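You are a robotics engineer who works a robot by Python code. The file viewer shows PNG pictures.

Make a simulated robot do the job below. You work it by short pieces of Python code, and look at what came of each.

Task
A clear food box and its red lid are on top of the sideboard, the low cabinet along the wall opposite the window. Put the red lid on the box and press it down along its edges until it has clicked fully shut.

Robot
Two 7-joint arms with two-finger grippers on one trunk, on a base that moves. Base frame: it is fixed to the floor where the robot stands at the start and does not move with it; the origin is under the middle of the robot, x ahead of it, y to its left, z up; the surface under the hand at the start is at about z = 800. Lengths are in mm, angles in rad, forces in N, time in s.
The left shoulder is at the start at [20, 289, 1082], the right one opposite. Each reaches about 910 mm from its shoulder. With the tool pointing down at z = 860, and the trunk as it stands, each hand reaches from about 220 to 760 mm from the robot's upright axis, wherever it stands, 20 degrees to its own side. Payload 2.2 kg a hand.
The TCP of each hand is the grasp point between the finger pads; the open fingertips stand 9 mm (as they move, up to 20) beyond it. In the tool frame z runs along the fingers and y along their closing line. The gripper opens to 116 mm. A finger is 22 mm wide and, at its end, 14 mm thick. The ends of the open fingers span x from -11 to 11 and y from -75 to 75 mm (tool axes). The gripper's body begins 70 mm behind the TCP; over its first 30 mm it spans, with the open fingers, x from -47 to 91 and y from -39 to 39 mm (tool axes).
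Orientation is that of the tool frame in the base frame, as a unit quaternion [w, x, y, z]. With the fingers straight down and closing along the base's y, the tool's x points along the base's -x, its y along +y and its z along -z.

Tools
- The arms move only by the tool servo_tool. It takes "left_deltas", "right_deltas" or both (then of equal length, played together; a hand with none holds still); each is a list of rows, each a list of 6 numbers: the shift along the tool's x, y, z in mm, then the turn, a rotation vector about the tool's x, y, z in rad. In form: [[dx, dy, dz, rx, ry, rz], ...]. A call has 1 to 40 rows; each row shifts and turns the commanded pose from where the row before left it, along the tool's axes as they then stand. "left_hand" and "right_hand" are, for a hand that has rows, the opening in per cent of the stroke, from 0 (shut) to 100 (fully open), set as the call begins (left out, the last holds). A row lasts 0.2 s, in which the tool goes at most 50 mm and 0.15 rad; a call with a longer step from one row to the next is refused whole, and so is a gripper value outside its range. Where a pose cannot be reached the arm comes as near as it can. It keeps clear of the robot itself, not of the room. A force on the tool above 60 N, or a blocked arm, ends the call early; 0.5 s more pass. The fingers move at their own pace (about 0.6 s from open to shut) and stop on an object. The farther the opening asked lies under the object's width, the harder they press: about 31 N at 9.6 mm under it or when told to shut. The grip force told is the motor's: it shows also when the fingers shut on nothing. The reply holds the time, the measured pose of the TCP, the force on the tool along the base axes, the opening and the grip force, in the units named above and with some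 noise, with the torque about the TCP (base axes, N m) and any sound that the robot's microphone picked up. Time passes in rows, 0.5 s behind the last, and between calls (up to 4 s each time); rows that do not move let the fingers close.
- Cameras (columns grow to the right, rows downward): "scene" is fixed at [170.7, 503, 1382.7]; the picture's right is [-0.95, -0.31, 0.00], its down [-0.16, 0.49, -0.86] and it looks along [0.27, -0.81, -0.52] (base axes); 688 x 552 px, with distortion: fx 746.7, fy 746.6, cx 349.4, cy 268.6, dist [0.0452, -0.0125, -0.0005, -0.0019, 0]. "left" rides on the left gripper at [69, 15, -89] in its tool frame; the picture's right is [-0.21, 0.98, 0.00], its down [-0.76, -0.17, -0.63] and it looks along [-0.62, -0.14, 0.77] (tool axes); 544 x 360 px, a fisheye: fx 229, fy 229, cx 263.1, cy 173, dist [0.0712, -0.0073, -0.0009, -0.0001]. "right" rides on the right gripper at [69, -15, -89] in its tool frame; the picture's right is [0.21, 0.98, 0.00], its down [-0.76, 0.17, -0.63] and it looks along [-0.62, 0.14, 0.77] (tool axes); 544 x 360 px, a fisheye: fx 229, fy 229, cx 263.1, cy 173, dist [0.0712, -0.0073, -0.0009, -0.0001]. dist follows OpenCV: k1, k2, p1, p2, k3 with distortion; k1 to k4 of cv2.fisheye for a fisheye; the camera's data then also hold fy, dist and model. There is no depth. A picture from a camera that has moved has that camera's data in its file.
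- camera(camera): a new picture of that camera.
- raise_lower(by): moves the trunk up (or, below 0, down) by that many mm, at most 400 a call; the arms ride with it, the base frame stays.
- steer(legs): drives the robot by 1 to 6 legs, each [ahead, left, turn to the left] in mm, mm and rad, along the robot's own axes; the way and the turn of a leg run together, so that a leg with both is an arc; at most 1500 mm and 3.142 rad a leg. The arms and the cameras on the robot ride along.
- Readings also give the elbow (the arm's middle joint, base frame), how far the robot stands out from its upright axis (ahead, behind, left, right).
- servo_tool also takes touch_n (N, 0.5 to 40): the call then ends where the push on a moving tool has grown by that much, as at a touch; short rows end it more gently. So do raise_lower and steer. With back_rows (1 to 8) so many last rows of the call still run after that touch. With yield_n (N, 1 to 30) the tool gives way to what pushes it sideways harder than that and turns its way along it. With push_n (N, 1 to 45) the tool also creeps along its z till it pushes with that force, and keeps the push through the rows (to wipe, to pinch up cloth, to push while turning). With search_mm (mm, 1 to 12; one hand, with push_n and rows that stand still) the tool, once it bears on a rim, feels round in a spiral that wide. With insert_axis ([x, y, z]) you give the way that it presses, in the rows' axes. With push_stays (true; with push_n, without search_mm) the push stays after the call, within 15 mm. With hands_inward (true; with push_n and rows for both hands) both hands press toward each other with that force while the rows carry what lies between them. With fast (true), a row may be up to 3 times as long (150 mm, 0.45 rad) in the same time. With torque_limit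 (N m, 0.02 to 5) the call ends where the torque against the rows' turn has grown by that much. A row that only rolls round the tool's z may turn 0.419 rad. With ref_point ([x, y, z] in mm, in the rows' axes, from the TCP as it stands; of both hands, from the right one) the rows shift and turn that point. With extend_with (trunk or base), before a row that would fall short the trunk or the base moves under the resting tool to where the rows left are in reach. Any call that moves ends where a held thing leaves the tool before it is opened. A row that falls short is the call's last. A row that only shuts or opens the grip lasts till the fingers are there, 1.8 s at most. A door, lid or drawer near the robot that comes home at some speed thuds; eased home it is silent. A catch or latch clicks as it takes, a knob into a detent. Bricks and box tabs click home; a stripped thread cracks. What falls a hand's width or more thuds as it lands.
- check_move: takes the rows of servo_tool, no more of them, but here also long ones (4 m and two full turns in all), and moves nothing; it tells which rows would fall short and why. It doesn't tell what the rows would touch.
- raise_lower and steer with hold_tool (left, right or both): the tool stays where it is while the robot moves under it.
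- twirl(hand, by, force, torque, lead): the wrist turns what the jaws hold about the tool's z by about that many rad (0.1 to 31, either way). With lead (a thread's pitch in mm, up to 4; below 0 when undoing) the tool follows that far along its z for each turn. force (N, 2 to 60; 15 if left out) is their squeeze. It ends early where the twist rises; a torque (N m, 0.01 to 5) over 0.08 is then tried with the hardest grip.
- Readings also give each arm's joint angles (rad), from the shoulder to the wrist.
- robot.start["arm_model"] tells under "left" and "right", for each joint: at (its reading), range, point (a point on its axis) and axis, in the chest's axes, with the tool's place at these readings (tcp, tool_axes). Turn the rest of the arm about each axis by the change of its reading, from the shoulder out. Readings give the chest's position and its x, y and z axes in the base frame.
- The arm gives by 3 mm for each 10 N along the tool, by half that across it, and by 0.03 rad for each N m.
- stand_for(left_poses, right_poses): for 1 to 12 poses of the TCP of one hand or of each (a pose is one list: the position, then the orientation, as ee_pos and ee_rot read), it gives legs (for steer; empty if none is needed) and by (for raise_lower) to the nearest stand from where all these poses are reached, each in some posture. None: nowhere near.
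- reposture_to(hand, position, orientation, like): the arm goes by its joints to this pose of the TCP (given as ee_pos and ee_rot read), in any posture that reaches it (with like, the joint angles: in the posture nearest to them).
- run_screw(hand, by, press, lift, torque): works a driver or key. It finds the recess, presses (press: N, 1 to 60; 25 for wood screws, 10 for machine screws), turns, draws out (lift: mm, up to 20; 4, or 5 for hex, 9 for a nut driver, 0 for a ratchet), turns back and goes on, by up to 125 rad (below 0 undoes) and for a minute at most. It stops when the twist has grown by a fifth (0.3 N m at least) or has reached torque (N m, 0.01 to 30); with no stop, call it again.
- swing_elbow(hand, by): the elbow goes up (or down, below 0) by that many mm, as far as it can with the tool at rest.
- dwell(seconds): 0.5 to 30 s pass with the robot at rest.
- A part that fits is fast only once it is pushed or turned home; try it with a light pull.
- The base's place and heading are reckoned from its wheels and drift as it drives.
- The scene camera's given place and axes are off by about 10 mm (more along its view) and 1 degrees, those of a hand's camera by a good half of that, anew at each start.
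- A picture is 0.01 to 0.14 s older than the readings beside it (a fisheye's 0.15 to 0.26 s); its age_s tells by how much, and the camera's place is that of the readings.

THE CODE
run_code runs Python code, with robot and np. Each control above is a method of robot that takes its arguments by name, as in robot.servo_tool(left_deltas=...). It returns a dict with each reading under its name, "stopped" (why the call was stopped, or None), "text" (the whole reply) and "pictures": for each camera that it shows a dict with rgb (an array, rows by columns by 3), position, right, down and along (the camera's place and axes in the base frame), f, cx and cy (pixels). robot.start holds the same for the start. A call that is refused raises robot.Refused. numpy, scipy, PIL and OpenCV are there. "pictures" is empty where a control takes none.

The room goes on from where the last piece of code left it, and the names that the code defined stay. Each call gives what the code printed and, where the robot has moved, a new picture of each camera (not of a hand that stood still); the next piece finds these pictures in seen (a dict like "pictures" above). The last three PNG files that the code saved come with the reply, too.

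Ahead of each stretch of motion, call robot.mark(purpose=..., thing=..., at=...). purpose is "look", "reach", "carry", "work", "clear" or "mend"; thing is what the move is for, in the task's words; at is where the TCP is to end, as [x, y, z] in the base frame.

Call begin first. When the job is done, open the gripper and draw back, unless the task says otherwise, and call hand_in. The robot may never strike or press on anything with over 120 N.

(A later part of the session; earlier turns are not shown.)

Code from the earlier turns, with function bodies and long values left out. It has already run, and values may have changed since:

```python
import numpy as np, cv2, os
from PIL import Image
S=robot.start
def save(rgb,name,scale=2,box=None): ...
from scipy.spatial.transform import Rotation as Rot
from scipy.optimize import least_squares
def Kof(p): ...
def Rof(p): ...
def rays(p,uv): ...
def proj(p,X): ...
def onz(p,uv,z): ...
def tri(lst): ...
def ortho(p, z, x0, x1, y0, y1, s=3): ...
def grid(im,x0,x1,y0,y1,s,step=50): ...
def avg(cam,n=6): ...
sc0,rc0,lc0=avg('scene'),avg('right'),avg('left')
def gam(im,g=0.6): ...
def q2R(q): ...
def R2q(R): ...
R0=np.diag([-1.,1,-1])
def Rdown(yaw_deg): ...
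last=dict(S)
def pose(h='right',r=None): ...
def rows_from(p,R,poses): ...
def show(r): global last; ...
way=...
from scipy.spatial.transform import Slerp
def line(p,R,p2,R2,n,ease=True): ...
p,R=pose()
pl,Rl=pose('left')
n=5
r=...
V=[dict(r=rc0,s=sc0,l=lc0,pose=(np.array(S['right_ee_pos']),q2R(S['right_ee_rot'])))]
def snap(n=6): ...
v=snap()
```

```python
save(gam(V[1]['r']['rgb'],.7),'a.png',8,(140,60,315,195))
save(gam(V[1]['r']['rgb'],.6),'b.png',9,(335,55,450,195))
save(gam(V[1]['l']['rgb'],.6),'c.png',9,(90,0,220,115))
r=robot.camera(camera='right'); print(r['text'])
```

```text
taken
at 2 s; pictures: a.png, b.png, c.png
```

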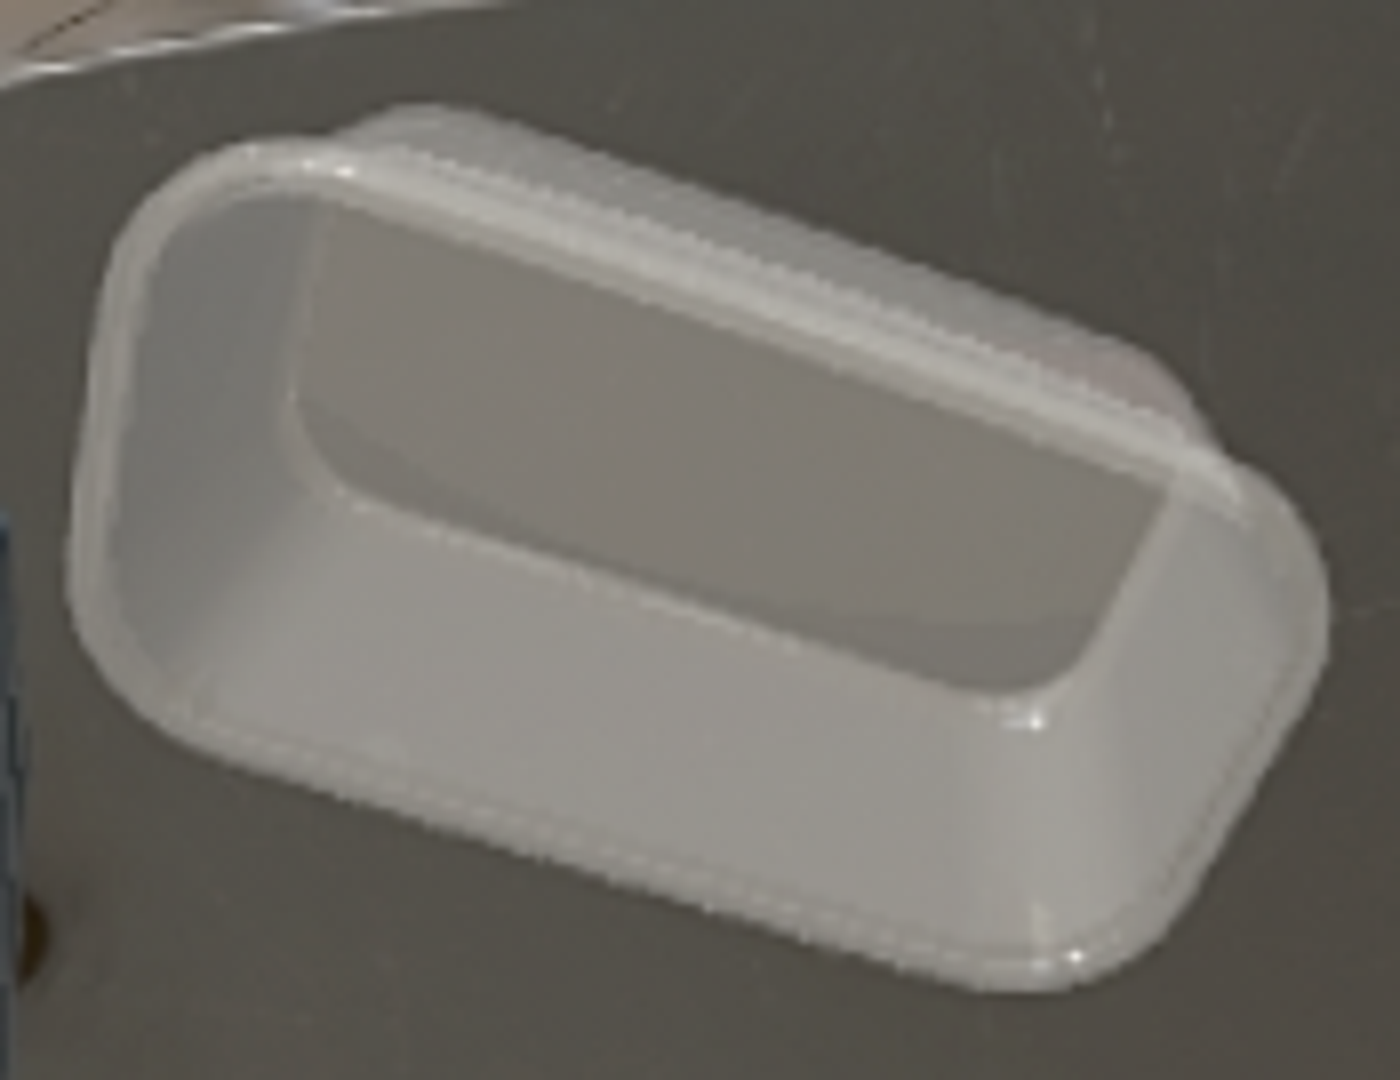

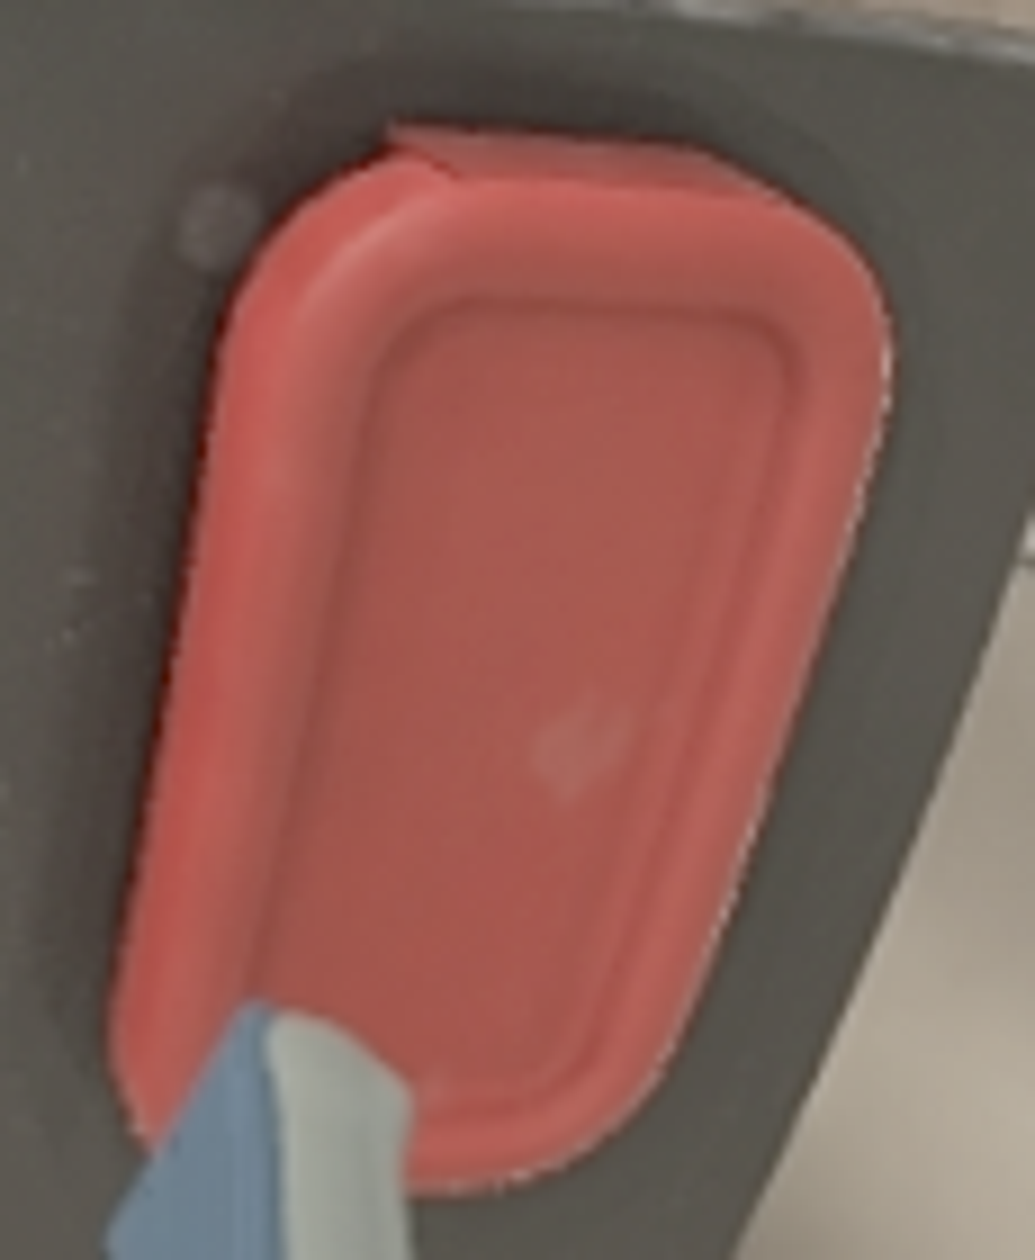

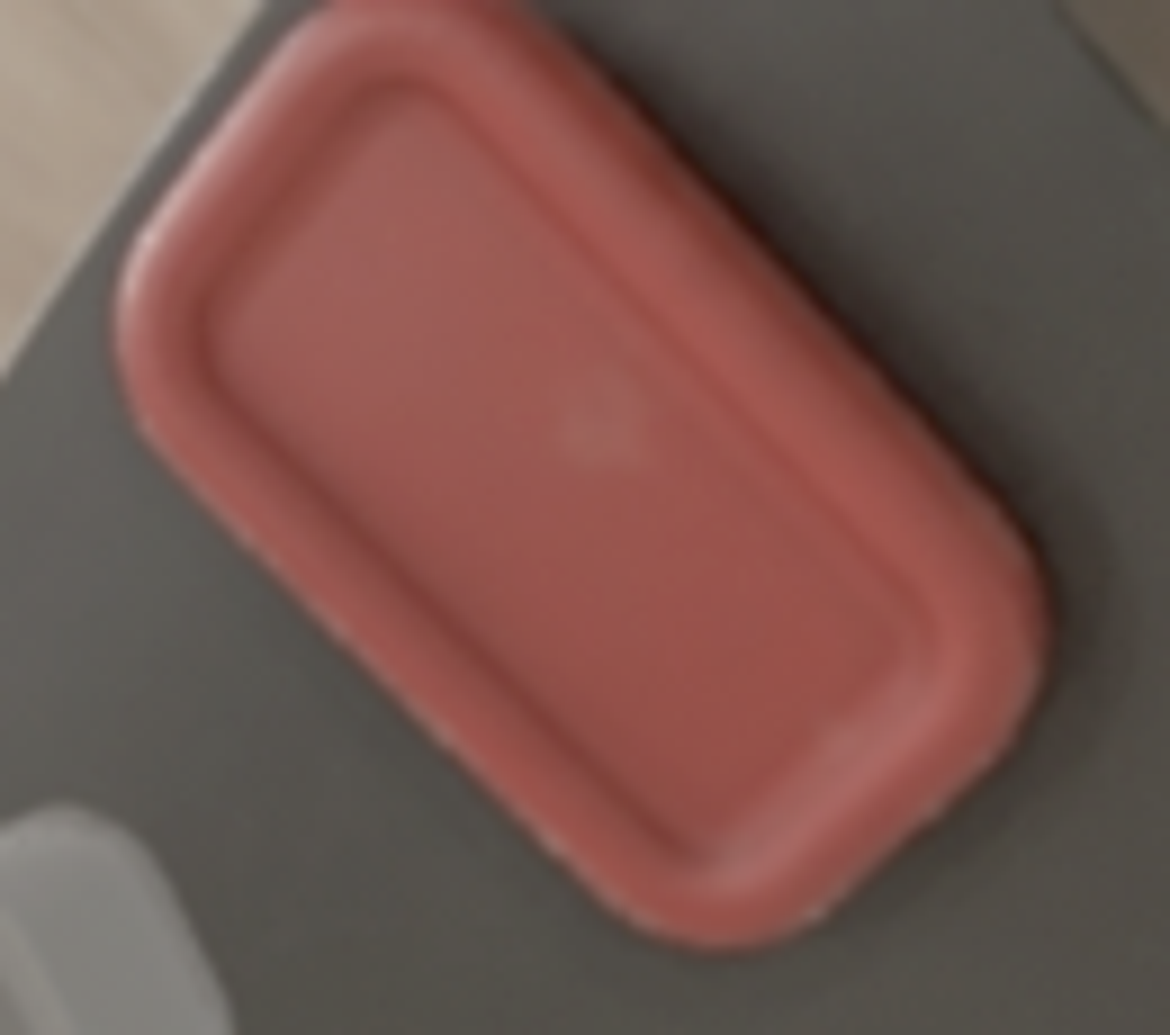

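```python
from scipy import ndimage as ndi
def rrect(L,W,r,n=10):
    pts=[]
    for k,(sx,sy) in enumerate([(1,1),(-1,1),(-1,-1),(1,-1)]):
        a=np.linspace(0,np.pi/2,n)+k*np.pi/2
        pts.append(np.c_[sx*(L/2-r)+r*np.cos(a),sy*(W/2-r)+r*np.sin(a)])
    return np.vstack(pts)
def ring(L,W,r,z,n=10): 
    q=rrect(L,W,r,n); return np.c_[q,np.full(len(q),z)]
def place(Pl,cx,cy,yaw,z=0):
    return Pl@Rot.from_euler('z',yaw,degrees=True).as_matrix().T+[cx,cy,z]
def corr(p,e):
    R=Rof(p); q=dict(p)
    q['position']=p['position']+np.asarray(e[:3])@R
    R2=Rot.from_rotvec(np.radians(e[3:6])).as_matrix().T@R
    q['right'],q['down'],q['along']=R2
    return q
def hull_dist(p,X,D):
    # signed angle (px) of rays D outside the convex cone of points X
    c=X-p['position']; a=c.mean(0); a/=np.linalg.norm(a)
    u=np.cross(a,[0.3,0.1,1]); u/=np.linalg.norm(u); w=np.cross(a,u)
    n=np.c_[c@u,c@w]/(c@a)[:,None]
    idx=cv2.convexHull((n*1000).astype(np.float32),returnPoints=False).ravel()
    h=c[idx]; N=np.cross(h,np.roll(h,-1,0)); nn=np.linalg.norm(N,axis=1); N=N[nn>1e-6]/nn[nn>1e-6,None]
    N*=-np.sign(N@a)[:,None]
    return (D@N.T).max(1)*p['f']
def contour(img,seed,thr,box,step=2.0,sig=0.6):
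    # subpixel outline of the blob at seed
    k=4; x0,y0,x1,y1=box
    sub=img[y0:y1,x0:x1].astype(np.float32)
    up=cv2.resize(sub,None,fx=k,fy=k,interpolation=cv2.INTER_CUBIC)
    m=ndi.binary_opening(up>thr,iterations=2); lab,_=ndi.label(m)
    m=ndi.binary_fill_holes(lab==lab[int((seed[1]-y0)*k),int((seed[0]-x0)*k)])
    c=max(cv2.findContours(m.astype(np.uint8),cv2.RETR_EXTERNAL,cv2.CHAIN_APPROX_NONE)[0],key=len)[:,0].astype(float)
    c=ndi.gaussian_filter1d(c,4,axis=0,mode='wrap'); t=np.roll(c,-3,0)-np.roll(c,3,0); t/=np.linalg.norm(t,axis=1)[:,None]+1e-9
    nrm=np.c_[t[:,1],-t[:,0]]
    if ((c-c.mean(0))*nrm).sum()<0: nrm=-nrm
    c=(c+.5)/k-.5+[x0,y0]; s=int(step*k); c=c[::s]; nrm=nrm[::s]
    g=ndi.gaussian_filter(img.astype(float),sig); ts=np.arange(-2,2.01,.1); out=[]
    for a,b in zip(c,nrm):
        if not(2<a[0]<img.shape[1]-3 and 2<a[1]<img.shape[0]-3): continue
        tt=np.array([-b[1],b[0]])
        pr=np.mean([ndi.map_coordinates(g,(a+o*tt+ts[:,None]*b).T[::-1],order=3,mode='nearest',prefilter=False) for o in(-1,0,1)],0)
        d=-np.gradient(pr); i=d.argmax()
        if 0<i<len(ts)-1: out.append(a+ts[i]*b)
    return np.array(out)
def lum(p): return p['rgb'].astype(float).mean(2)
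def red(p):
    a=p['rgb'].astype(float); return a[...,0]-(a[...,1]+a[...,2])/2
OB=[]  # (view idx, cam key, object, pts)
def add(i,k,obj,seed,box,thr=None,excl=()):
    p=V[i][k]; img=lum(p) if obj=='box' else red(p)
    if obj!='box': thr=thr or 0.45*img[int(seed[1]),int(seed[0])]
    pts=contour(img,seed,thr,box)
    for (a,b,c,d) in excl: pts=pts[~((pts[:,0]>a)&(pts[:,0]<c)&(pts[:,1]>b)&(pts[:,1]<d))]
    OB[:]=[o for o in OB if o[:3]!=(i,k,obj)]
    OB.append((i,k,obj,pts))
    im=cv2.resize(gam(p['rgb'][box[1]:box[3],box[0]:box[2]],.7),None,fx=3,fy=3,interpolation=cv2.INTER_CUBIC)
    for q in pts: cv2.circle(im,(int((q[0]-box[0]+.5)*3),int((q[1]-box[1]+.5)*3)),1,(0,255,0),-1)
    return im
def mosaic(ims,name,W=1400):
    rows=[];cur=[];w=0
    for im in ims:
        if w+im.shape[1]>W and cur: rows.append(cur);cur=[];w=0
        cur.append(im);w+=im.shape[1]
    rows.append(cur); H=sum(max(i.shape[0] for i in r) for r in rows)
    out=np.zeros((H,max(sum(i.shape[1] for i in r) for r in rows),3),np.uint8);y=0
    for r in rows:
        x=0
        for im in r: out[y:y+im.shape[0],x:x+im.shape[1]]=im;x+=im.shape[1]
        y+=max(i.shape[0] for i in r)
    Image.fromarray(out).save(name)
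for i,k,pts in[(0,'r',[(300,140),(300,170)]),(1,'r',[(220,150),(220,190)]),(0,'s',[(270,360),(230,350)]),(0,'l',[(110,125),(120,155)]),(1,'l',[(80,140),(90,165)])]:
    print(i,k,[lum(V[i][k])[y,x] for x,y in pts])
ims=[add(0,'r','box',(300,140),(250,80,385,172),66,excl=[(250,80,275,92)]),
add(1,'r','box',(220,150),(143,66,315,195),66),
add(0,'s','box',(270,360),(225,295,355,435),66,excl=[(336,290,360,345)]),
add(0,'l','box',(110,125),(55,65,160,152),52,excl=[(50,60,84,124),(50,60,100,85)]),
add(0,'r','lid',(425,115),(385,62,460,170)),
add(1,'r','lid',(395,120),(340,60,445,198),excl=[(345,163,385,200)]),
add(0,'s','lid',(270,510),(170,452,378,552)),
add(0,'l','lid',(200,40),(138,0,268,100)),
add(1,'l','lid',(155,50),(95,0,215,115))]
mosaic(ims,'a.png')
```

```text
0 r [np.float64(114.66666666666667), np.float64(47.666666666666664)]
1 r [np.float64(116.33333333333333), np.float64(49.666666666666664)]
0 s [np.float64(116.66666666666667), np.float64(50.666666666666664)]
0 l [np.float64(95.66666666666667), np.float64(39.0)]
1 l [np.float64(94.66666666666667), np.float64(39.666666666666664)]
at 2 s; pictures: a.png
```

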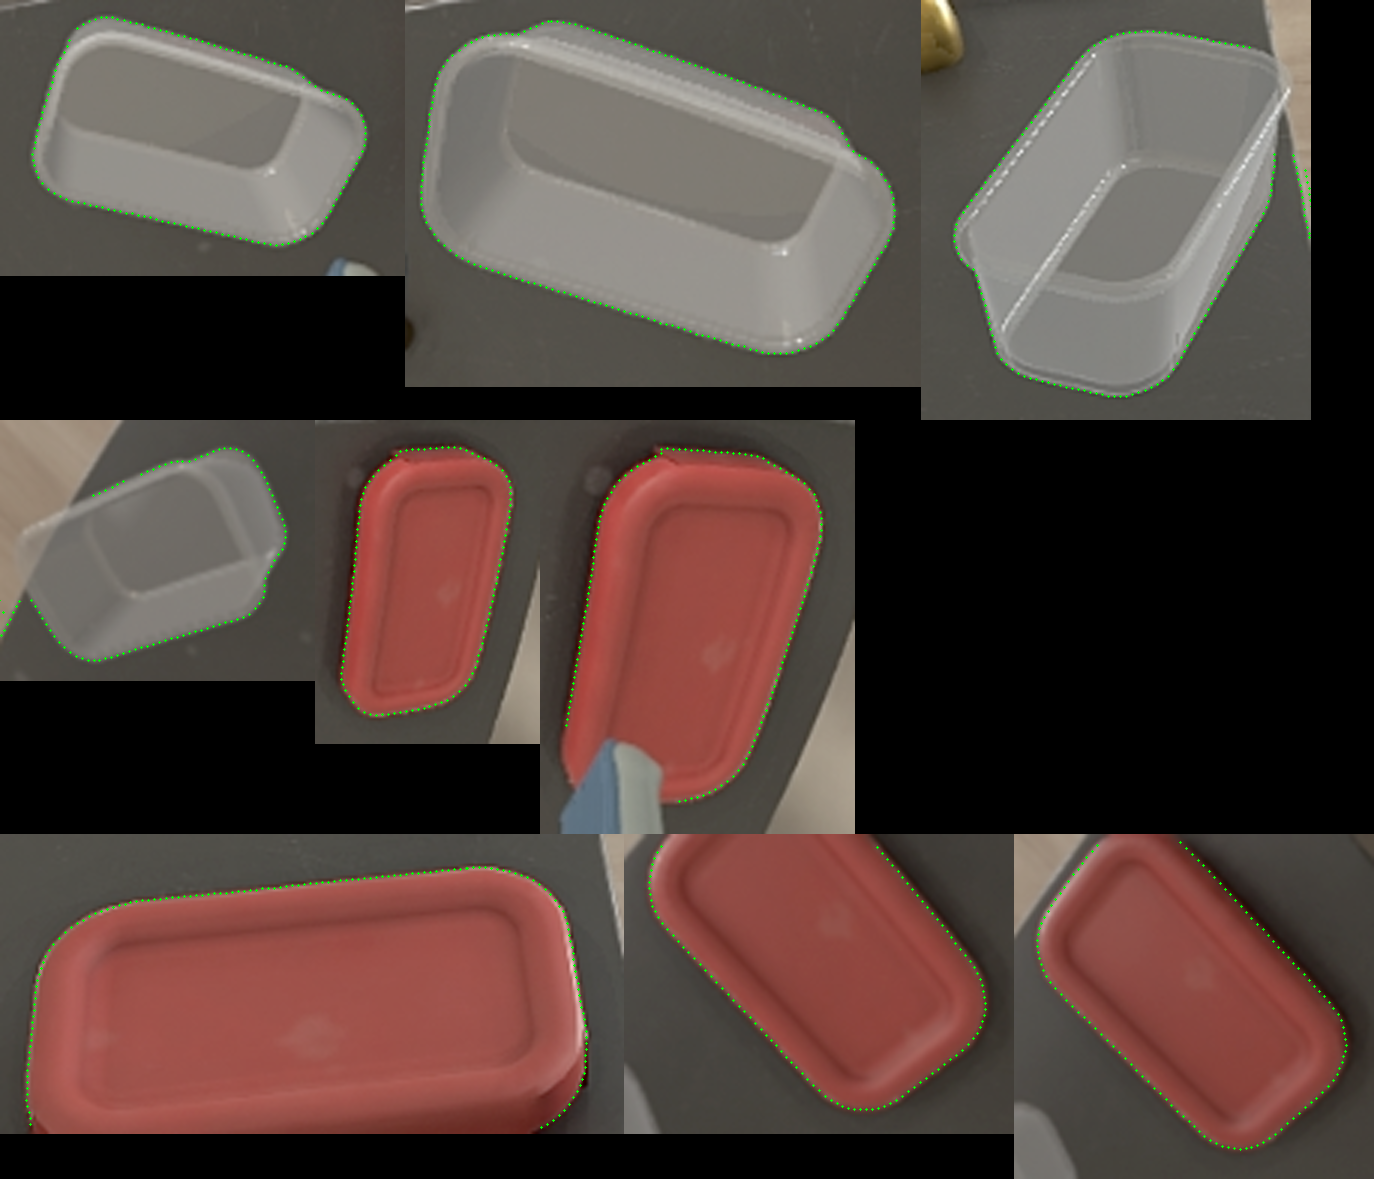

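```python
def drop(i,k,obj,f):
    for j,o in enumerate(OB):
        if o[:3]==(i,k,obj): OB[j]=(i,k,obj,o[3][~f(o[3])])
drop(0,'s','box',lambda q:q[:,0]>346.5); drop(0,'l','box',lambda q:q[:,0]<63.5)
def spot(i,k,uv,r=4):
    g=ndi.gaussian_filter(lum(V[i][k]),0.7); u,v=uv
    for _ in range(4):
        x,y=int(round(u)),int(round(v)); w=g[y-r:y+r+1,x-r:x+r+1]; bg=np.median(np.r_[w[0],w[-1],w[:,0],w[:,-1]])
        w=np.clip(w-bg-0.3*(w[1:-1,1:-1].max()-bg),0,None); yy,xx=np.mgrid[-r:r+1,-r:r+1]
        u,v=x+(w*xx).sum()/w.sum(),y+(w*yy).sum()/w.sum()
    return np.array([u,v])
PT={ 'A':[(0,'s',spot(0,'s',(315.3,285.3),7)),(0,'r',spot(0,'r',proj(rc0,(521,-377,800))[0])),(1,'r',spot(1,'r',(78.5,107.5))),(0,'l',spot(0,'l',(61,151),3))],
     'B':[(0,'s',spot(0,'s',(208,396),6)),(0,'r',spot(0,'r',(317.5,161.5),3)),(0,'l',spot(0,'l',(156.5,137),3))],
     'C':[(0,'r',spot(0,'r',(397.6,80.5),3)),(1,'r',spot(1,'r',(359,80),4))]}
print(PT)
PAR=dict(zt=(800,10),bx=(460,30),by=(-155,30),byaw=(89,10),bL=(162,20),bW=(88,20),br=(22,5),bh=(58,20),bt=(3,1.5),bL0=(135,20),bW0=(70,20),br0=(17,5),bin=(4,1.5),
 lx=(405,30),ly=(52,30),lyaw=(24,10),lL=(168,20),lW=(94,20),lr=(24,5),lh=(20,8),lb=(4,4),lc=(3,1),tw=(45,8),to=(2,2),
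 Ax=(515,30),Ay=(-370,30),Bx=(548,30),By=(-105,30),Cx=(368,30),Cy=(-35,30))
for k,(a,b) in dict(r=(4,.45),l=(4,.45),s=(8,.8)).items():
    for j in range(6): PAR[f'{k}{j}']=(0,a if j<3 else b)
PAR['s2']=(0,15)
def box_parts(d):
    z=d['zt']
    rim=np.vstack([ring(d['bL'],d['bW'],d['br'],d['bh']),ring(d['bL'],d['bW'],d['br'],d['bh']-d['bt'])])
    i=d['bin']
    body=np.vstack([ring(d['bL']-2*i,d['bW']-2*i,d['br']-i,d['bh']),ring(d['bL0'],d['bW0'],d['br0'],1.5)])
    return [place(x,d['bx'],d['by'],d['byaw'],z) for x in(rim,body)]
def lid_local(d):
    c=d['lc']; L,W,r,h=d['lL'],d['lW'],d['lr'],d['lh']
    body=np.vstack([ring(L,W,r,d['lb']),ring(L,W,r,h-c),ring(L-.6*c,W-.6*c,r-.3*c,h-.3*c),ring(L-2*c,W-2*c,r-c,h)])
    tabs=[np.array([[s*(L/2+o),y*d['tw']/2,z] for y in(-1,1) for o,z in((d['to'],0),(-2,0),(0.5,h-c),(-2,h-c))]) for s in(-1,1)]
    return [body]+tabs
def lid_parts(d,i=0): return [place(x,d['lx'],d['ly'],d['lyaw'],d['zt']) for x in lid_local(d)]
RAY={}
def cam(d,i,k):
    e=np.array([d[f'{k}{j}'] for j in range(6)])
    if f'{k}_{i}_0' in d: e=e+np.array([d[f'{k}_{i}_{j}'] for j in range(6)])
    return corr(V[i][k],e)
EXTRA=[]
def resid(x,names,detail=False):
    d=dict(zip(names,x)); out=[];det=[]
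    for i,k,obj,pts in OB:
        p=cam(d,i,k); D=rays(p,pts)
        parts=box_parts(d) if obj=='box' else lid_parts(d,i)
        e=np.min([hull_dist(p,X,D) for X in parts],0)
        out.append(e/(0.5 if k!='l' else 0.8)*(0.6 if obj=='box' else 0.4)); det.append((i,k,obj,len(e),round(e.mean(),2),round(e.std(),2)))
    for n,l in PT.items():
        for i,k,uv in l:
            e=proj(cam(d,i,k),(d[n+'x'],d[n+'y'],d['zt']))[0]-uv; out.append(e/0.4); det.append((n,i,k,e.round(1)))
    for f in EXTRA: out.append(f(d))
    out.append(np.array([(d[n]-PAR[n][0])/PAR[n][1] for n in names]))
    return det if detail else np.concatenate(out)
FIT={}
def fit(verbose=True):
    names=list(PAR); x0=np.array([FIT.get(n,PAR[n][0]) for n in names],float)
    s=least_squares(resid,x0,args=(names,),loss='soft_l1',f_scale=1.5,x_scale=[min(PAR[n][1],3) for n in names],diff_step=None,jac=lambda x,names:jac(x,names),max_nfev=40)
    FIT.update(zip(names,s.x)); sd=np.sqrt(np.diag(np.linalg.inv(s.jac.T@s.jac)))
    print(', '.join(f'{n}={v:.2f}±{e:.2f}' for n,v,e in zip(names,s.x,sd) if '_' not in n))
    if verbose:
        for t in resid(s.x,names,True): print(t)
def jac(x,names):
    f0=resid(x,names); J=np.zeros((len(f0),len(x)))
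    for j in range(len(x)):
        y=x.copy(); y[j]+=1e-2; J[:,j]=(resid(y,names)-f0)/1e-2
    return J
def addjit(i,k):
    for j in range(6): PAR[f'{k}_{i}_{j}']=(0,0.4 if j<3 else 0.08)
for i in(0,1):
    for k in 'rl': addjit(i,k)
import time; t=time.time(); fit(); print(time.time()-t)
```

```text
{'A': [(0, 's', array([315.26126901, 285.29478943])), (0, 'r', array([178.18056221, 118.69894243])), (1, 'r', array([ 77.9521109, 108.2427914])), (0, 'l', array([ 61.64439912, 150.79248871]))], 'B': [(0, 's', array([208.08093512, 395.67239128])), (0, 'r', array([317.46593793, 161.80884798])), (0, 'l', array([156.49308564, 136.98189073]))], 'C': [(0, 'r', array([397.23938145,  80.51249497])), (1, 'r', array([357.16514424,  79.09391345]))]}
zt=798.48±3.63, bx=460.68±3.23, by=-154.86±2.98, byaw=88.74±0.28, bL=161.75±0.86, bW=89.88±0.61, br=26.00±0.59, bh=59.04±0.59, bt=3.74±0.86, bL0=143.32±1.23, bW0=71.03±0.58, br0=21.18±0.94, bin=3.69±0.62, lx=406.25±3.07, ly=45.00±2.97, lyaw=24.65±0.36, lL=168.52±1.00, lW=97.40±0.96, lr=29.05±0.73, lh=25.95±0.92, lb=9.54±1.10, lc=2.63±0.97, tw=44.46±2.12, to=0.34±0.51, Ax=518.33±3.75, Ay=-374.01±3.55, Bx=554.16±3.52, By=-106.85±3.18, Cx=362.29±3.02, Cy=-29.53±2.96, r0=1.54±2.90, r1=0.35±2.80, r2=-4.20±3.40, r3=0.26±0.23, r4=0.50±0.20, r5=-0.14±0.22, l0=-1.78±3.07, l1=1.59±2.95, l2=4.28±3.47, l3=-0.57±0.34, l4=0.32±0.29, l5=-0.25±0.26, s0=-0.67±3.98, s1=2.00±3.62, s2=19.23±4.33, s3=0.72±0.17, s4=-0.31±0.24, s5=1.01±0.24
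(0, 'r', 'box', 138, np.float64(-0.02), np.float64(0.12))
(1, 'r', 'box', 197, np.float64(-0.0), np.float64(0.12))
(0, 's', 'box', 145, np.float64(0.02), np.float64(0.15))
(0, 'l', 'box', 91, np.float64(0.04), np.float64(0.13))
(0, 'r', 'lid', 115, np.float64(-0.06), np.float64(0.11))
(1, 'r', 'lid', 132, np.float64(0.01), np.float64(0.12))
(0, 's', 'lid', 155, np.float64(-0.01), np.float64(0.15))
(0, 'l', 'lid', 101, np.float64(-0.01), np.float64(0.15))
(1, 'l', 'lid', 114, np.float64(0.16), np.float64(0.13))
('A', 0, 's', array([ 0.1, -0.2]))
('A', 0, 'r', array([0.2, 0.1]))
('A', 1, 'r', array([-0.1,  0. ]))
('A', 0, 'l', array([ 0., -0.]))
('B', 0, 's', array([ 0. , -0.1]))
('B', 0, 'r', array([ 0.3, -0.1]))
('B', 0, 'l', array([-0. ,  0.2]))
('C', 0, 'r', array([-0.3,  0. ]))
('C', 1, 'r', array([ 0.2, -0. ]))
24.05234694480896
at 2 s; pictures: none, as the robot has not moved
```

```python
def bez(pts,Ra,Rb,n,ease=True):
    pts=[np.array(q,float) for q in pts]; sl=Slerp([0,1],Rot.from_matrix([Ra,Rb])); out=[]
    for i in range(1,n+1):
        t=i/n
        if ease: t=0.5*t+0.5*(3*t*t-2*t**3)
        q=pts
        while len(q)>1: q=[a*(1-t)+b*t for a,b in zip(q[:-1],q[1:])]
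        out.append((q[0],sl(t).as_matrix()))
    return out
p,R=pose()
r=robot.servo_tool(right_deltas=rows_from(p,R,bez([p,(406,35,925),(406,45,868)],R,Rdown(24.6),7)))
show(r); v=snap()
save(gam(v['r']['rgb'],.7),'a.png',2.5)
print(v['r']['position'])
```

```text
time: 4.1
left_ee_pos: [456.3, 206.4, 1071.5]
left_ee_rot: [-0.002, -0.001, 1.0, 0.0]
left_ft_force: [0.2, 1.0, 0.2]
left_moment: [-0.03, 0.01, 0.02]
left_finger_gap: 114.4
left_gripper_force: 0.1
left_joint angles: [2.834, 0.054, 0.283, 1.803, -0.157, -1.059, 0.333]
left_elbow: [158.4, 298.3, 1418.2]
right_ee_pos: [405.1, 46.8, 865.9]
right_ee_rot: [-0.004, -0.214, 0.977, -0.002]
right_ft_force: [0.8, 0.5, 0.5]
right_moment: [-0.01, 0.02, -0.02]
right_finger_gap: 114.4
right_gripper_force: 0.1
right_joint angles: [2.347, -0.279, 0.742, 1.703, -0.527, -0.744, 0.693]
right_elbow: [283.6, -167.3, 1306.5]
right joints allow a turn about the tool's z of: [0.0, -4.189]
trunk travel left (down, up): [-225.0, 265.0]
robot x, y, heading: [1.2, -5.2, 0.001]
stands out: [509.0, 274.0, 361.0, 358.0]
chest position: [4.4, 1.5, 1080.6]
chest axes: [[1.0, 0.0, -0.0039], [0.0, 1.0, -0.0014], [0.0039, 0.0014, 1.0]]
[348.8   4.1 955.4]
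at 4 s; pictures: scene, right, a.png
```

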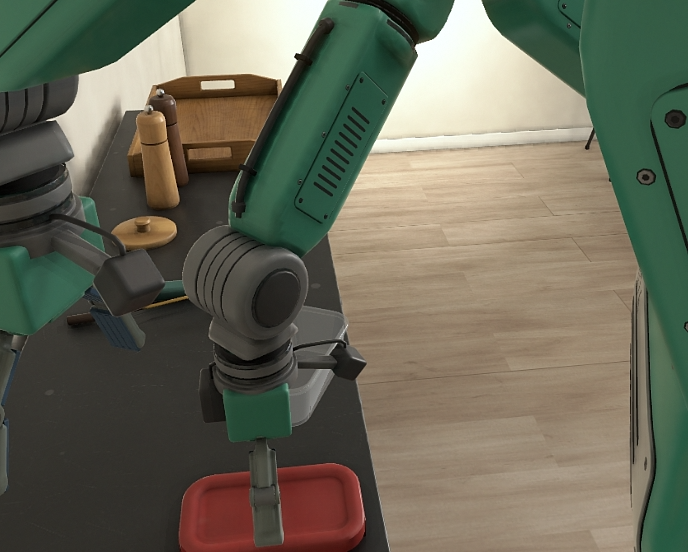

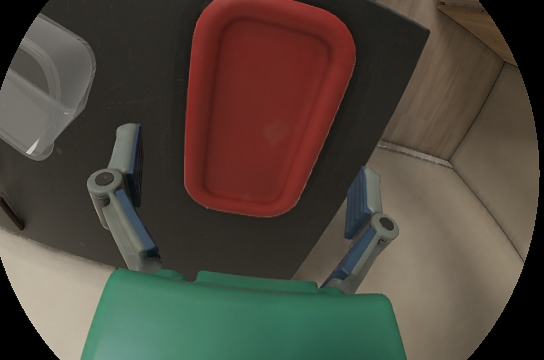

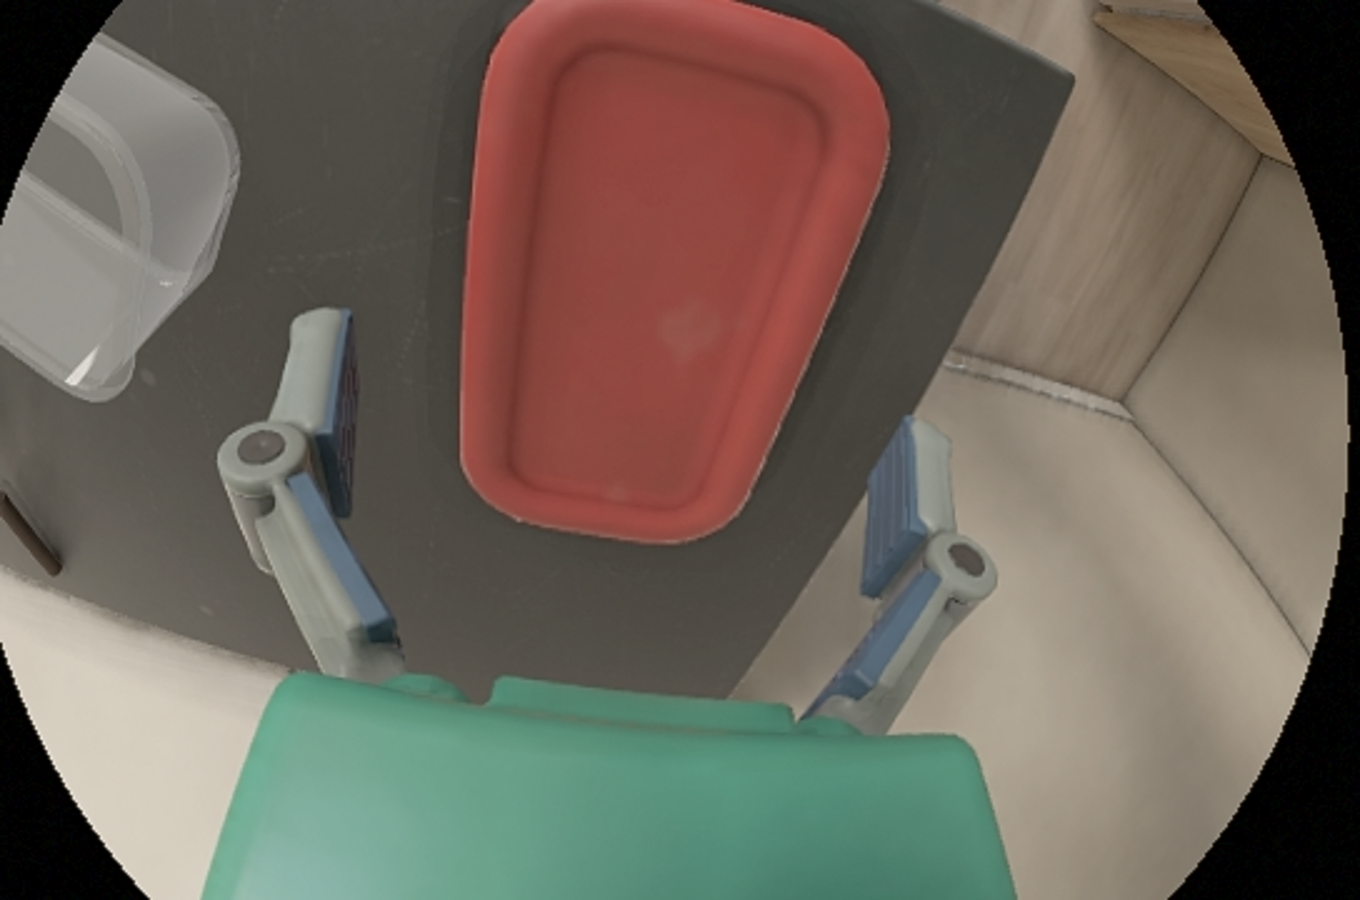

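```python
p=V[2]['r']
def zoom(p,box,k,g=.7,marks=()):
    im=cv2.resize(gam(p['rgb'][box[1]:box[3],box[0]:box[2]],g),None,fx=k,fy=k,interpolation=cv2.INTER_CUBIC)
    for x in range(-(-box[0]//10)*10,box[2],10):
        X=int((x-box[0]+.5)*k); cv2.line(im,(X,0),(X,8),(255,255,0),1); cv2.putText(im,str(x),(X-12,20),0,.4,(255,255,0),1)
    for y in range(-(-box[1]//10)*10,box[3],10):
        Y=int((y-box[1]+.5)*k); cv2.line(im,(0,Y),(8,Y),(255,255,0),1); cv2.putText(im,str(y),(10,Y+4),0,.4,(255,255,0),1)
    for q in marks: cv2.circle(im,(int((q[0]-box[0]+.5)*k),int((q[1]-box[1]+.5)*k)),2,(0,255,0),-1)
    return im
tp,tR=V[2]['pose']
tips=np.array([[x,s*y,9] for x in(-11,11) for y in(57.2,71.2) for s in(-1,1)])@tR.T+tp
mk=proj(cam(FIT,2,'r'),tips); print(mk)
mosaic([zoom(p,(85,115,155,215),9,marks=mk),zoom(p,(335,155,405,255),9,marks=mk)],'a.png')
mosaic([zoom(V[i]['s'],b,7,marks=proj(cam(FIT,i,'s'),np.array([[x,s*y,9] for x in(-11,11) for y in(57.2,71.2) for s in(-1,1)])@V[i]['pose'][1].T+V[i]['pose'][0])) for i,b in[(0,(330,95,400,200)),(1,(295,225,360,330)),(2,(240,447,300,552))]],'b.png')
```

```text
[[157.03228659 159.94255937]
 [343.15260022 191.6395193 ]
 [134.90533233 156.04573558]
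 [361.46103424 194.65478744]
 [155.09281322 126.27414461]
 [358.88911623 164.56100815]
 [130.94351956 122.55707713]
 [378.01951565 168.78966186]]
at 4 s; pictures: a.png, b.png
```

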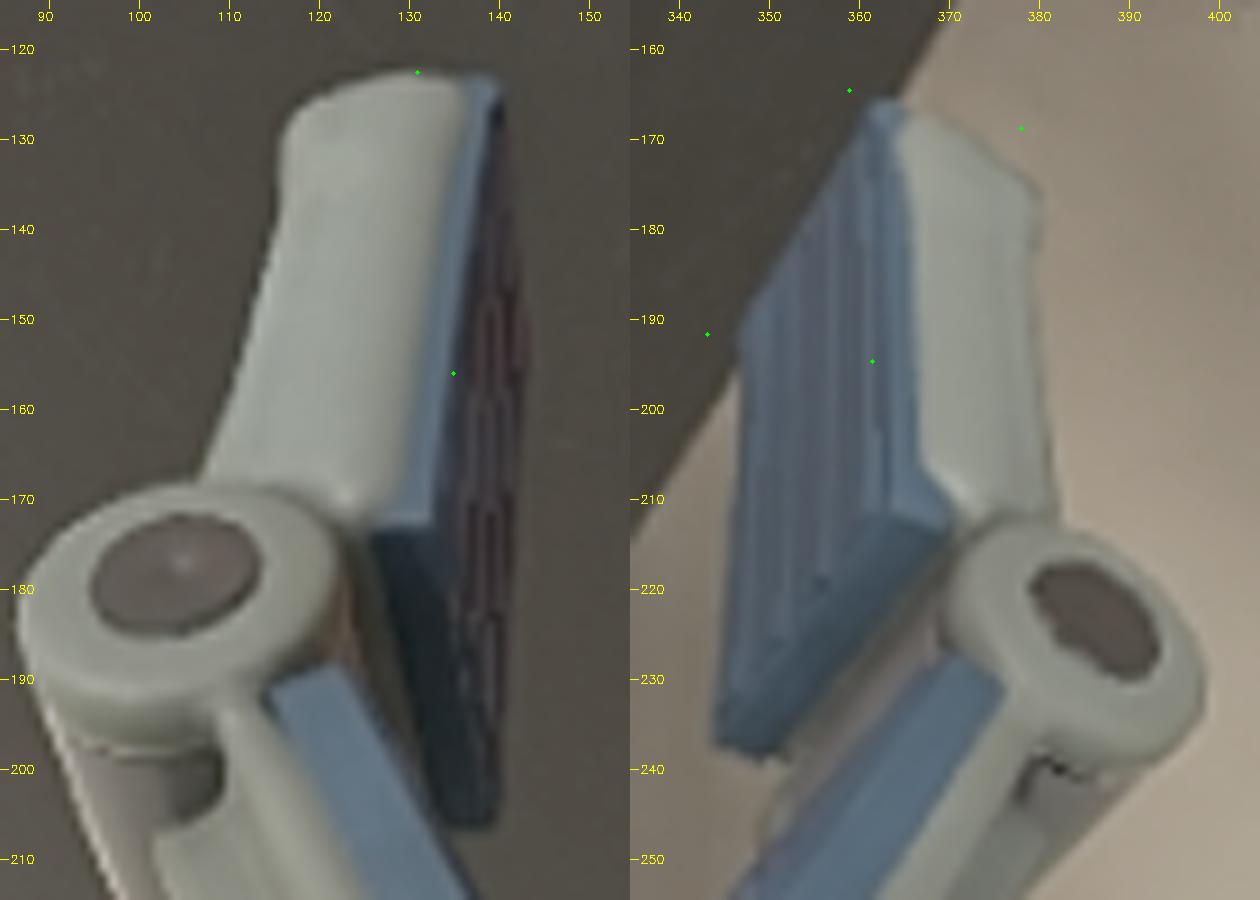

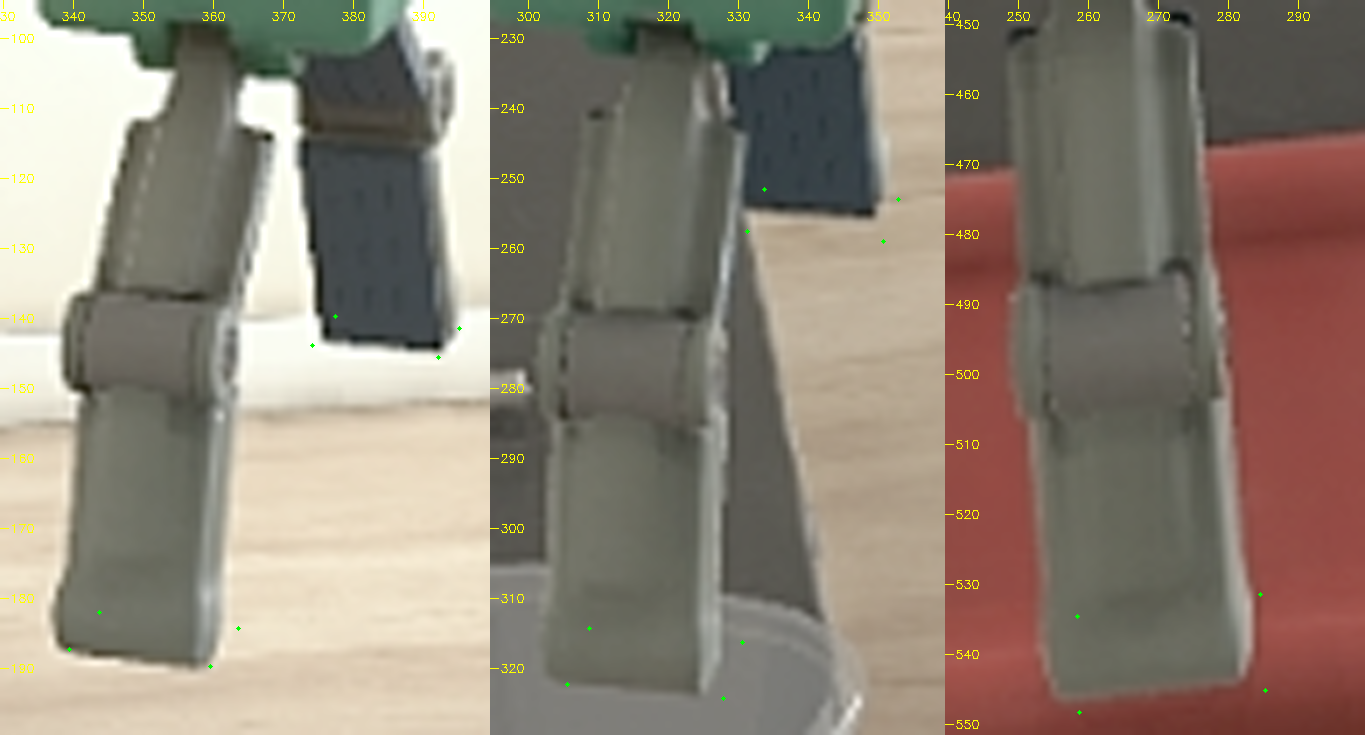

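```python
PAR.update(px=(10.3,1),py=(57.2,1),pz=(9,1),py2=(57.2,1.5),pz2=(-25,10),hx=(13,4),hy=(65,8),hz=(-32,10),oy=(70,4),oz=(8,1.5))
def T2W(i,X): return np.asarray(X,float)@V[i]['pose'][1].T+V[i]['pose'][0]
def fing(d):
    o=[]
    p=cam({k:v for k,v in d.items() if '_' not in k},2,'r')
    for X,uv,s in [((d['px'],-d['py'],d['pz']),(140.3,123.2),.8),((d['px'],d['py'],d['pz']),(361.3,165.5),.8),((-d['px'],-d['py'],d['pz']),(143.2,156),2),((-d['px'],d['py'],d['pz']),(346.3,191),1),
       ((d['px'],-d['py2'],d['pz2']),(132.5,172.8),.7),((d['px'],d['py2'],d['pz2']),(362.8,211.3),.7),((-d['px'],-d['py2'],d['pz2']),(139.6,206.5),.7),((-d['px'],d['py2'],d['pz2']),(343.8,237.3),.7),
       ((d['hx'],-d['hy'],d['hz']),(104,178.5),.5),((d['hx'],d['hy'],d['hz']),(386,223.5),.5)]:
        o.append((proj(p,T2W(2,X))[0]-uv)/s)
    ps=cam(d,0,'s')
    for i,X,uv,s in [(0,(-d['px'],-d['py'],d['pz']),(375.7,143.2),.8),(0,(d['px'],-d['py'],d['pz']),(392.7,144.7),.8),(1,(d['px'],-d['py'],d['pz']),(349.8,255.5),.8),
        (0,(0,d['oy'],d['oz']),(347.8,188.7),.8),(1,(0,d['oy'],d['oz']),(313.8,322.8),.8),(2,(0,d['oy'],d['oz']),(268.3,545.3),.8)]:
        o.append((proj(ps,T2W(i,X))[0]-uv)/s)
    return np.concatenate(o)
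EXTRA[:]=[fing]
addjit(2,'r')
ims=[add(2,'r','lid',(260,100),(175,0,365,225)),add(2,'r','box',(70,70),(0,5,105,168),66,excl=[(0,0,48,60),(0,0,16,135)])]
mosaic(ims,'a.png')
PT['B'].append((2,'r',spot(2,'r',(59.3,150.5),3)))
fit(); print(fing(FIT).round(1))
```

```text
zt=801.05±1.37, bx=458.28±0.63, by=-152.70±0.40, byaw=89.03±0.14, bL=162.02±0.48, bW=89.87±0.45, br=26.17±0.55, bh=58.71±0.43, bt=3.91±0.66, bL0=143.45±0.71, bW0=71.41±0.42, br0=21.44±0.63, bin=3.81±0.42, lx=403.13±0.60, ly=46.77±0.56, lyaw=24.71±0.15, lL=168.24±0.57, lW=97.28±0.51, lr=29.27±0.43, lh=25.36±0.64, lb=9.11±0.75, lc=2.39±0.93, tw=44.51±1.24, to=0.50±0.44, Ax=516.73±1.02, Ay=-372.26±0.96, Bx=551.13±0.95, By=-104.23±0.68, Cx=359.31±0.69, Cy=-27.89±0.72, r0=5.00±0.31, r1=1.70±0.72, r2=-7.62±1.12, r3=0.40±0.14, r4=0.43±0.11, r5=-0.39±0.09, l0=-0.02±1.54, l1=-0.16±1.89, l2=1.30±1.80, l3=-0.51±0.30, l4=0.29±0.23, l5=-0.48±0.19, s0=3.25±1.87, s1=3.19±2.06, s2=16.64±1.74, s3=0.83±0.13, s4=-0.48±0.13, s5=0.90±0.11, px=10.42±0.20, py=64.55±0.62, pz=9.32±0.88, py2=51.07±0.47, pz2=-29.14±1.01, hx=12.33±1.31, hy=59.65±1.30, hz=-37.31±1.59, oy=71.92±1.63, oz=7.89±1.11
(0, 'r', 'box', 138, np.float64(-0.01), np.float64(0.13))
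(1, 'r', 'box', 197, np.float64(0.03), np.float64(0.13))
(0, 's', 'box', 145, np.float64(0.0), np.float64(0.16))
(0, 'l', 'box', 91, np.float64(0.0), np.float64(0.12))
(0, 'r', 'lid', 115, np.float64(-0.06), np.float64(0.1))
(1, 'r', 'lid', 132, np.float64(-0.01), np.float64(0.14))
(0, 's', 'lid', 155, np.float64(-0.01), np.float64(0.15))
(0, 'l', 'lid', 101, np.float64(0.0), np.float64(0.17))
(1, 'l', 'lid', 114, np.float64(0.18), np.float64(0.11))
(2, 'r', 'lid', 261, np.float64(0.0), np.float64(0.16))
(2, 'r', 'box', 100, np.float64(-0.04), np.float64(0.18))
('A', 0, 's', array([ 0.2, -0.4]))
('A', 0, 'r', array([0.2, 0.1]))
('A', 1, 'r', array([0.1, 0. ]))
('A', 0, 'l', array([0. , 0.1]))
('B', 0, 's', array([ 0.1, -0.1]))
('B', 0, 'r', array([ 0.6, -0.1]))
('B', 0, 'l', array([-0. ,  0.2]))
('B', 2, 'r', array([-0.2,  0.2]))
('C', 0, 'r', array([-0.2,  0.1]))
('C', 1, 'r', array([ 0.2, -0. ]))
[ 0.5  1.2 -0.1  0.7  0.1 -0.5  0.3 -0.2  0.1 -0.1  0.6 -0.5 -0.6  0.2
 -0.7  0.1 -0.  -0.3 -0.1  0.3 -0.4 -0.3 -0.6 -0.1  0.4  1.3  0.  -0.3
  1.   0.   1.1  0.2]
at 4 s; pictures: a.png
```

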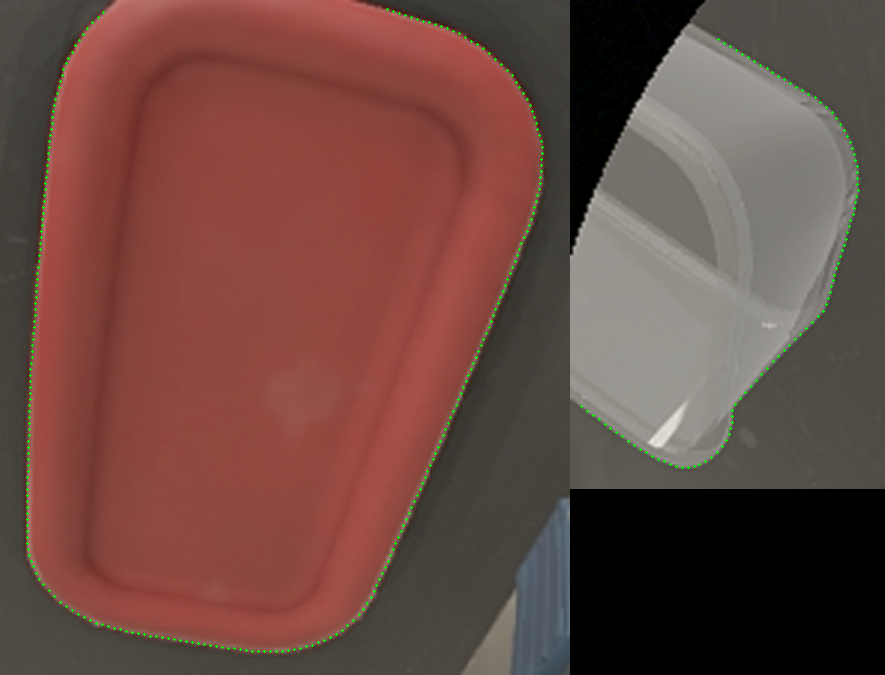

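```python
PAR.update(py=(62,4),py2=(52,6),oy=(72,4))
fit(False); print(fing(FIT).round(1))
print({k:round(v,2) for k,v in FIT.items() if k.startswith('r_')})
```

```text
zt=801.15±1.37, bx=458.23±0.62, by=-152.70±0.40, byaw=89.03±0.14, bL=162.04±0.47, bW=89.88±0.44, br=26.17±0.55, bh=58.71±0.43, bt=3.91±0.66, bL0=143.46±0.71, bW0=71.42±0.42, br0=21.45±0.63, bin=3.81±0.42, lx=403.08±0.59, ly=46.79±0.56, lyaw=24.71±0.15, lL=168.25±0.57, lW=97.30±0.51, lr=29.27±0.43, lh=25.36±0.64, lb=9.12±0.75, lc=2.39±0.93, tw=44.50±1.24, to=0.51±0.44, Ax=516.66±1.01, Ay=-372.31±0.95, Bx=551.08±0.94, By=-104.23±0.68, Cx=359.25±0.69, Cy=-27.87±0.72, r0=5.03±0.31, r1=1.76±0.73, r2=-7.80±1.11, r3=0.41±0.14, r4=0.43±0.11, r5=-0.38±0.09, l0=0.03±1.54, l1=-0.13±1.88, l2=1.19±1.80, l3=-0.51±0.30, l4=0.29±0.23, l5=-0.47±0.19, s0=3.16±1.84, s1=3.20±2.05, s2=16.54±1.73, s3=0.84±0.13, s4=-0.47±0.13, s5=0.90±0.11, px=10.43±0.20, py=64.83±0.60, pz=9.40±0.90, py2=51.08±0.46, pz2=-29.26±1.02, hx=12.40±1.31, hy=59.65±1.30, hz=-37.48±1.59, oy=72.03±1.61, oz=7.75±1.12
[ 0.2  1.   0.2  0.7  0.  -0.6  0.5 -0.3  0.2 -0.1  0.4 -0.5 -0.6  0.3
 -0.8  0.1 -0.  -0.3 -0.1  0.3 -0.4 -0.2 -0.5  0.   0.4  1.4 -0.1 -0.3
  0.9  0.   1.1  0.2]
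{'r_0_0': np.float64(-0.13), 'r_0_1': np.float64(-0.21), 'r_0_2': np.float64(-0.08), 'r_0_3': np.float64(0.04), 'r_0_4': np.float64(0.02), 'r_0_5': np.float64(-0.02), 'r_1_0': np.float64(0.01), 'r_1_1': np.float64(-0.16), 'r_1_2': np.float64(0.65), 'r_1_3': np.float64(0.0), 'r_1_4': np.float64(0.0), 'r_1_5': np.float64(0.04), 'r_2_0': np.float64(0.25), 'r_2_1': np.float64(0.12), 'r_2_2': np.float64(-0.49), 'r_2_3': np.float64(-0.0), 'r_2_4': np.float64(-0.01), 'r_2_5': np.float64(-0.05)}
at 4 s; pictures: none, as the robot has not moved
```

```python
p,R=pose()
robot.mark(purpose='reach',thing='red lid',at=[403,47,819])
r=robot.servo_tool(right_deltas=rows_from(p,R,line(p,R,(403.1,46.8,819),Rdown(24.7),4)))
show(r)
if r['stopped'] is None and np.linalg.norm(pose()[0]-[403.1,46.8,819])<3.5:
    r=robot.servo_tool(right_deltas=[[0]*6]*2,right_hand=77); show(r)
v=snap()
save(gam(v['r']['rgb'],.7),'a.png',2.5)
save(gam(v['s']['rgb'],.7),'b.png',5,(160,400,400,552))
```

```text
time: 5.3
left_ee_pos: [456.2, 206.6, 1071.5]
left_ee_rot: [-0.002, -0.001, 1.0, 0.0]
left_ft_force: [-0.2, 0.3, -0.3]
left_moment: [0.0, -0.02, 0.02]
left_finger_gap: 114.4
left_gripper_force: 0.0
left_joint angles: [2.834, 0.054, 0.283, 1.805, -0.157, -1.059, 0.333]
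left_elbow: [158.4, 298.3, 1418.2]
right_ee_pos: [401.8, 47.6, 819.4]
right_ee_rot: [-0.001, -0.213, 0.977, -0.002]
right_ft_force: [0.0, 0.5, 1.2]
right_moment: [0.01, 0.0, 0.04]
right_finger_gap: 114.4
right_gripper_force: 0.1
right_joint angles: [2.227, -0.283, 0.738, 1.703, -0.703, -0.689, 0.827]
right_elbow: [305.5, -166.7, 1274.3]
right joints allow a turn about the tool's z of: [0.175, -4.189]
trunk travel left (down, up): [-225.0, 265.0]
robot x, y, heading: [1.2, -5.2, 0.001]
stands out: [509.0, 274.0, 362.0, 358.0]
chest position: [4.3, 1.6, 1080.8]
chest axes: [[1.0, 0.0, -0.0038], [0.0, 1.0, -0.0015], [0.0038, 0.0015, 1.0]]
time: 6.4
left_ee_pos: [456.1, 206.6, 1071.5]
left_ee_rot: [-0.002, -0.001, 1.0, 0.0]
left_ft_force: [-0.9, 0.1, -0.4]
left_mean force: [-0.06, 0.16, -0.01]
left_moment: [0.0, -0.01, 0.02]
left_finger_gap: 114.4
left_gripper_force: 0.0
left_joint angles: [2.834, 0.054, 0.283, 1.803, -0.157, -1.059, 0.333]
left_elbow: [158.4, 298.3, 1418.2]
right_ee_pos: [402.1, 48.1, 819.4]
right_ee_rot: [0.002, -0.213, 0.977, 0.002]
right_ft_force: [0.6, -0.2, -0.8]
right_mean force: [0.03, 0.18, 0.12]
right_moment: [-0.04, -0.03, 0.01]
right_finger_gap: 96.8
right_gripper_force: 28.2
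right_joint angles: [2.227, -0.279, 0.737, 1.707, -0.703, -0.681, 0.826]
right_elbow: [306.6, -168.6, 1274.0]
right joints allow a turn about the tool's z of: [0.175, -4.189]
trunk travel left (down, up): [-225.0, 265.0]
robot x, y, heading: [1.2, -5.2, 0.001]
stands out: [509.0, 274.0, 361.0, 358.0]
chest position: [4.2, 1.6, 1080.8]
chest axes: [[1.0, 0.0, -0.0037], [0.0, 1.0, -0.0015], [0.0037, 0.0015, 1.0]]
at 6 s; pictures: scene, right, a.png, b.png
```

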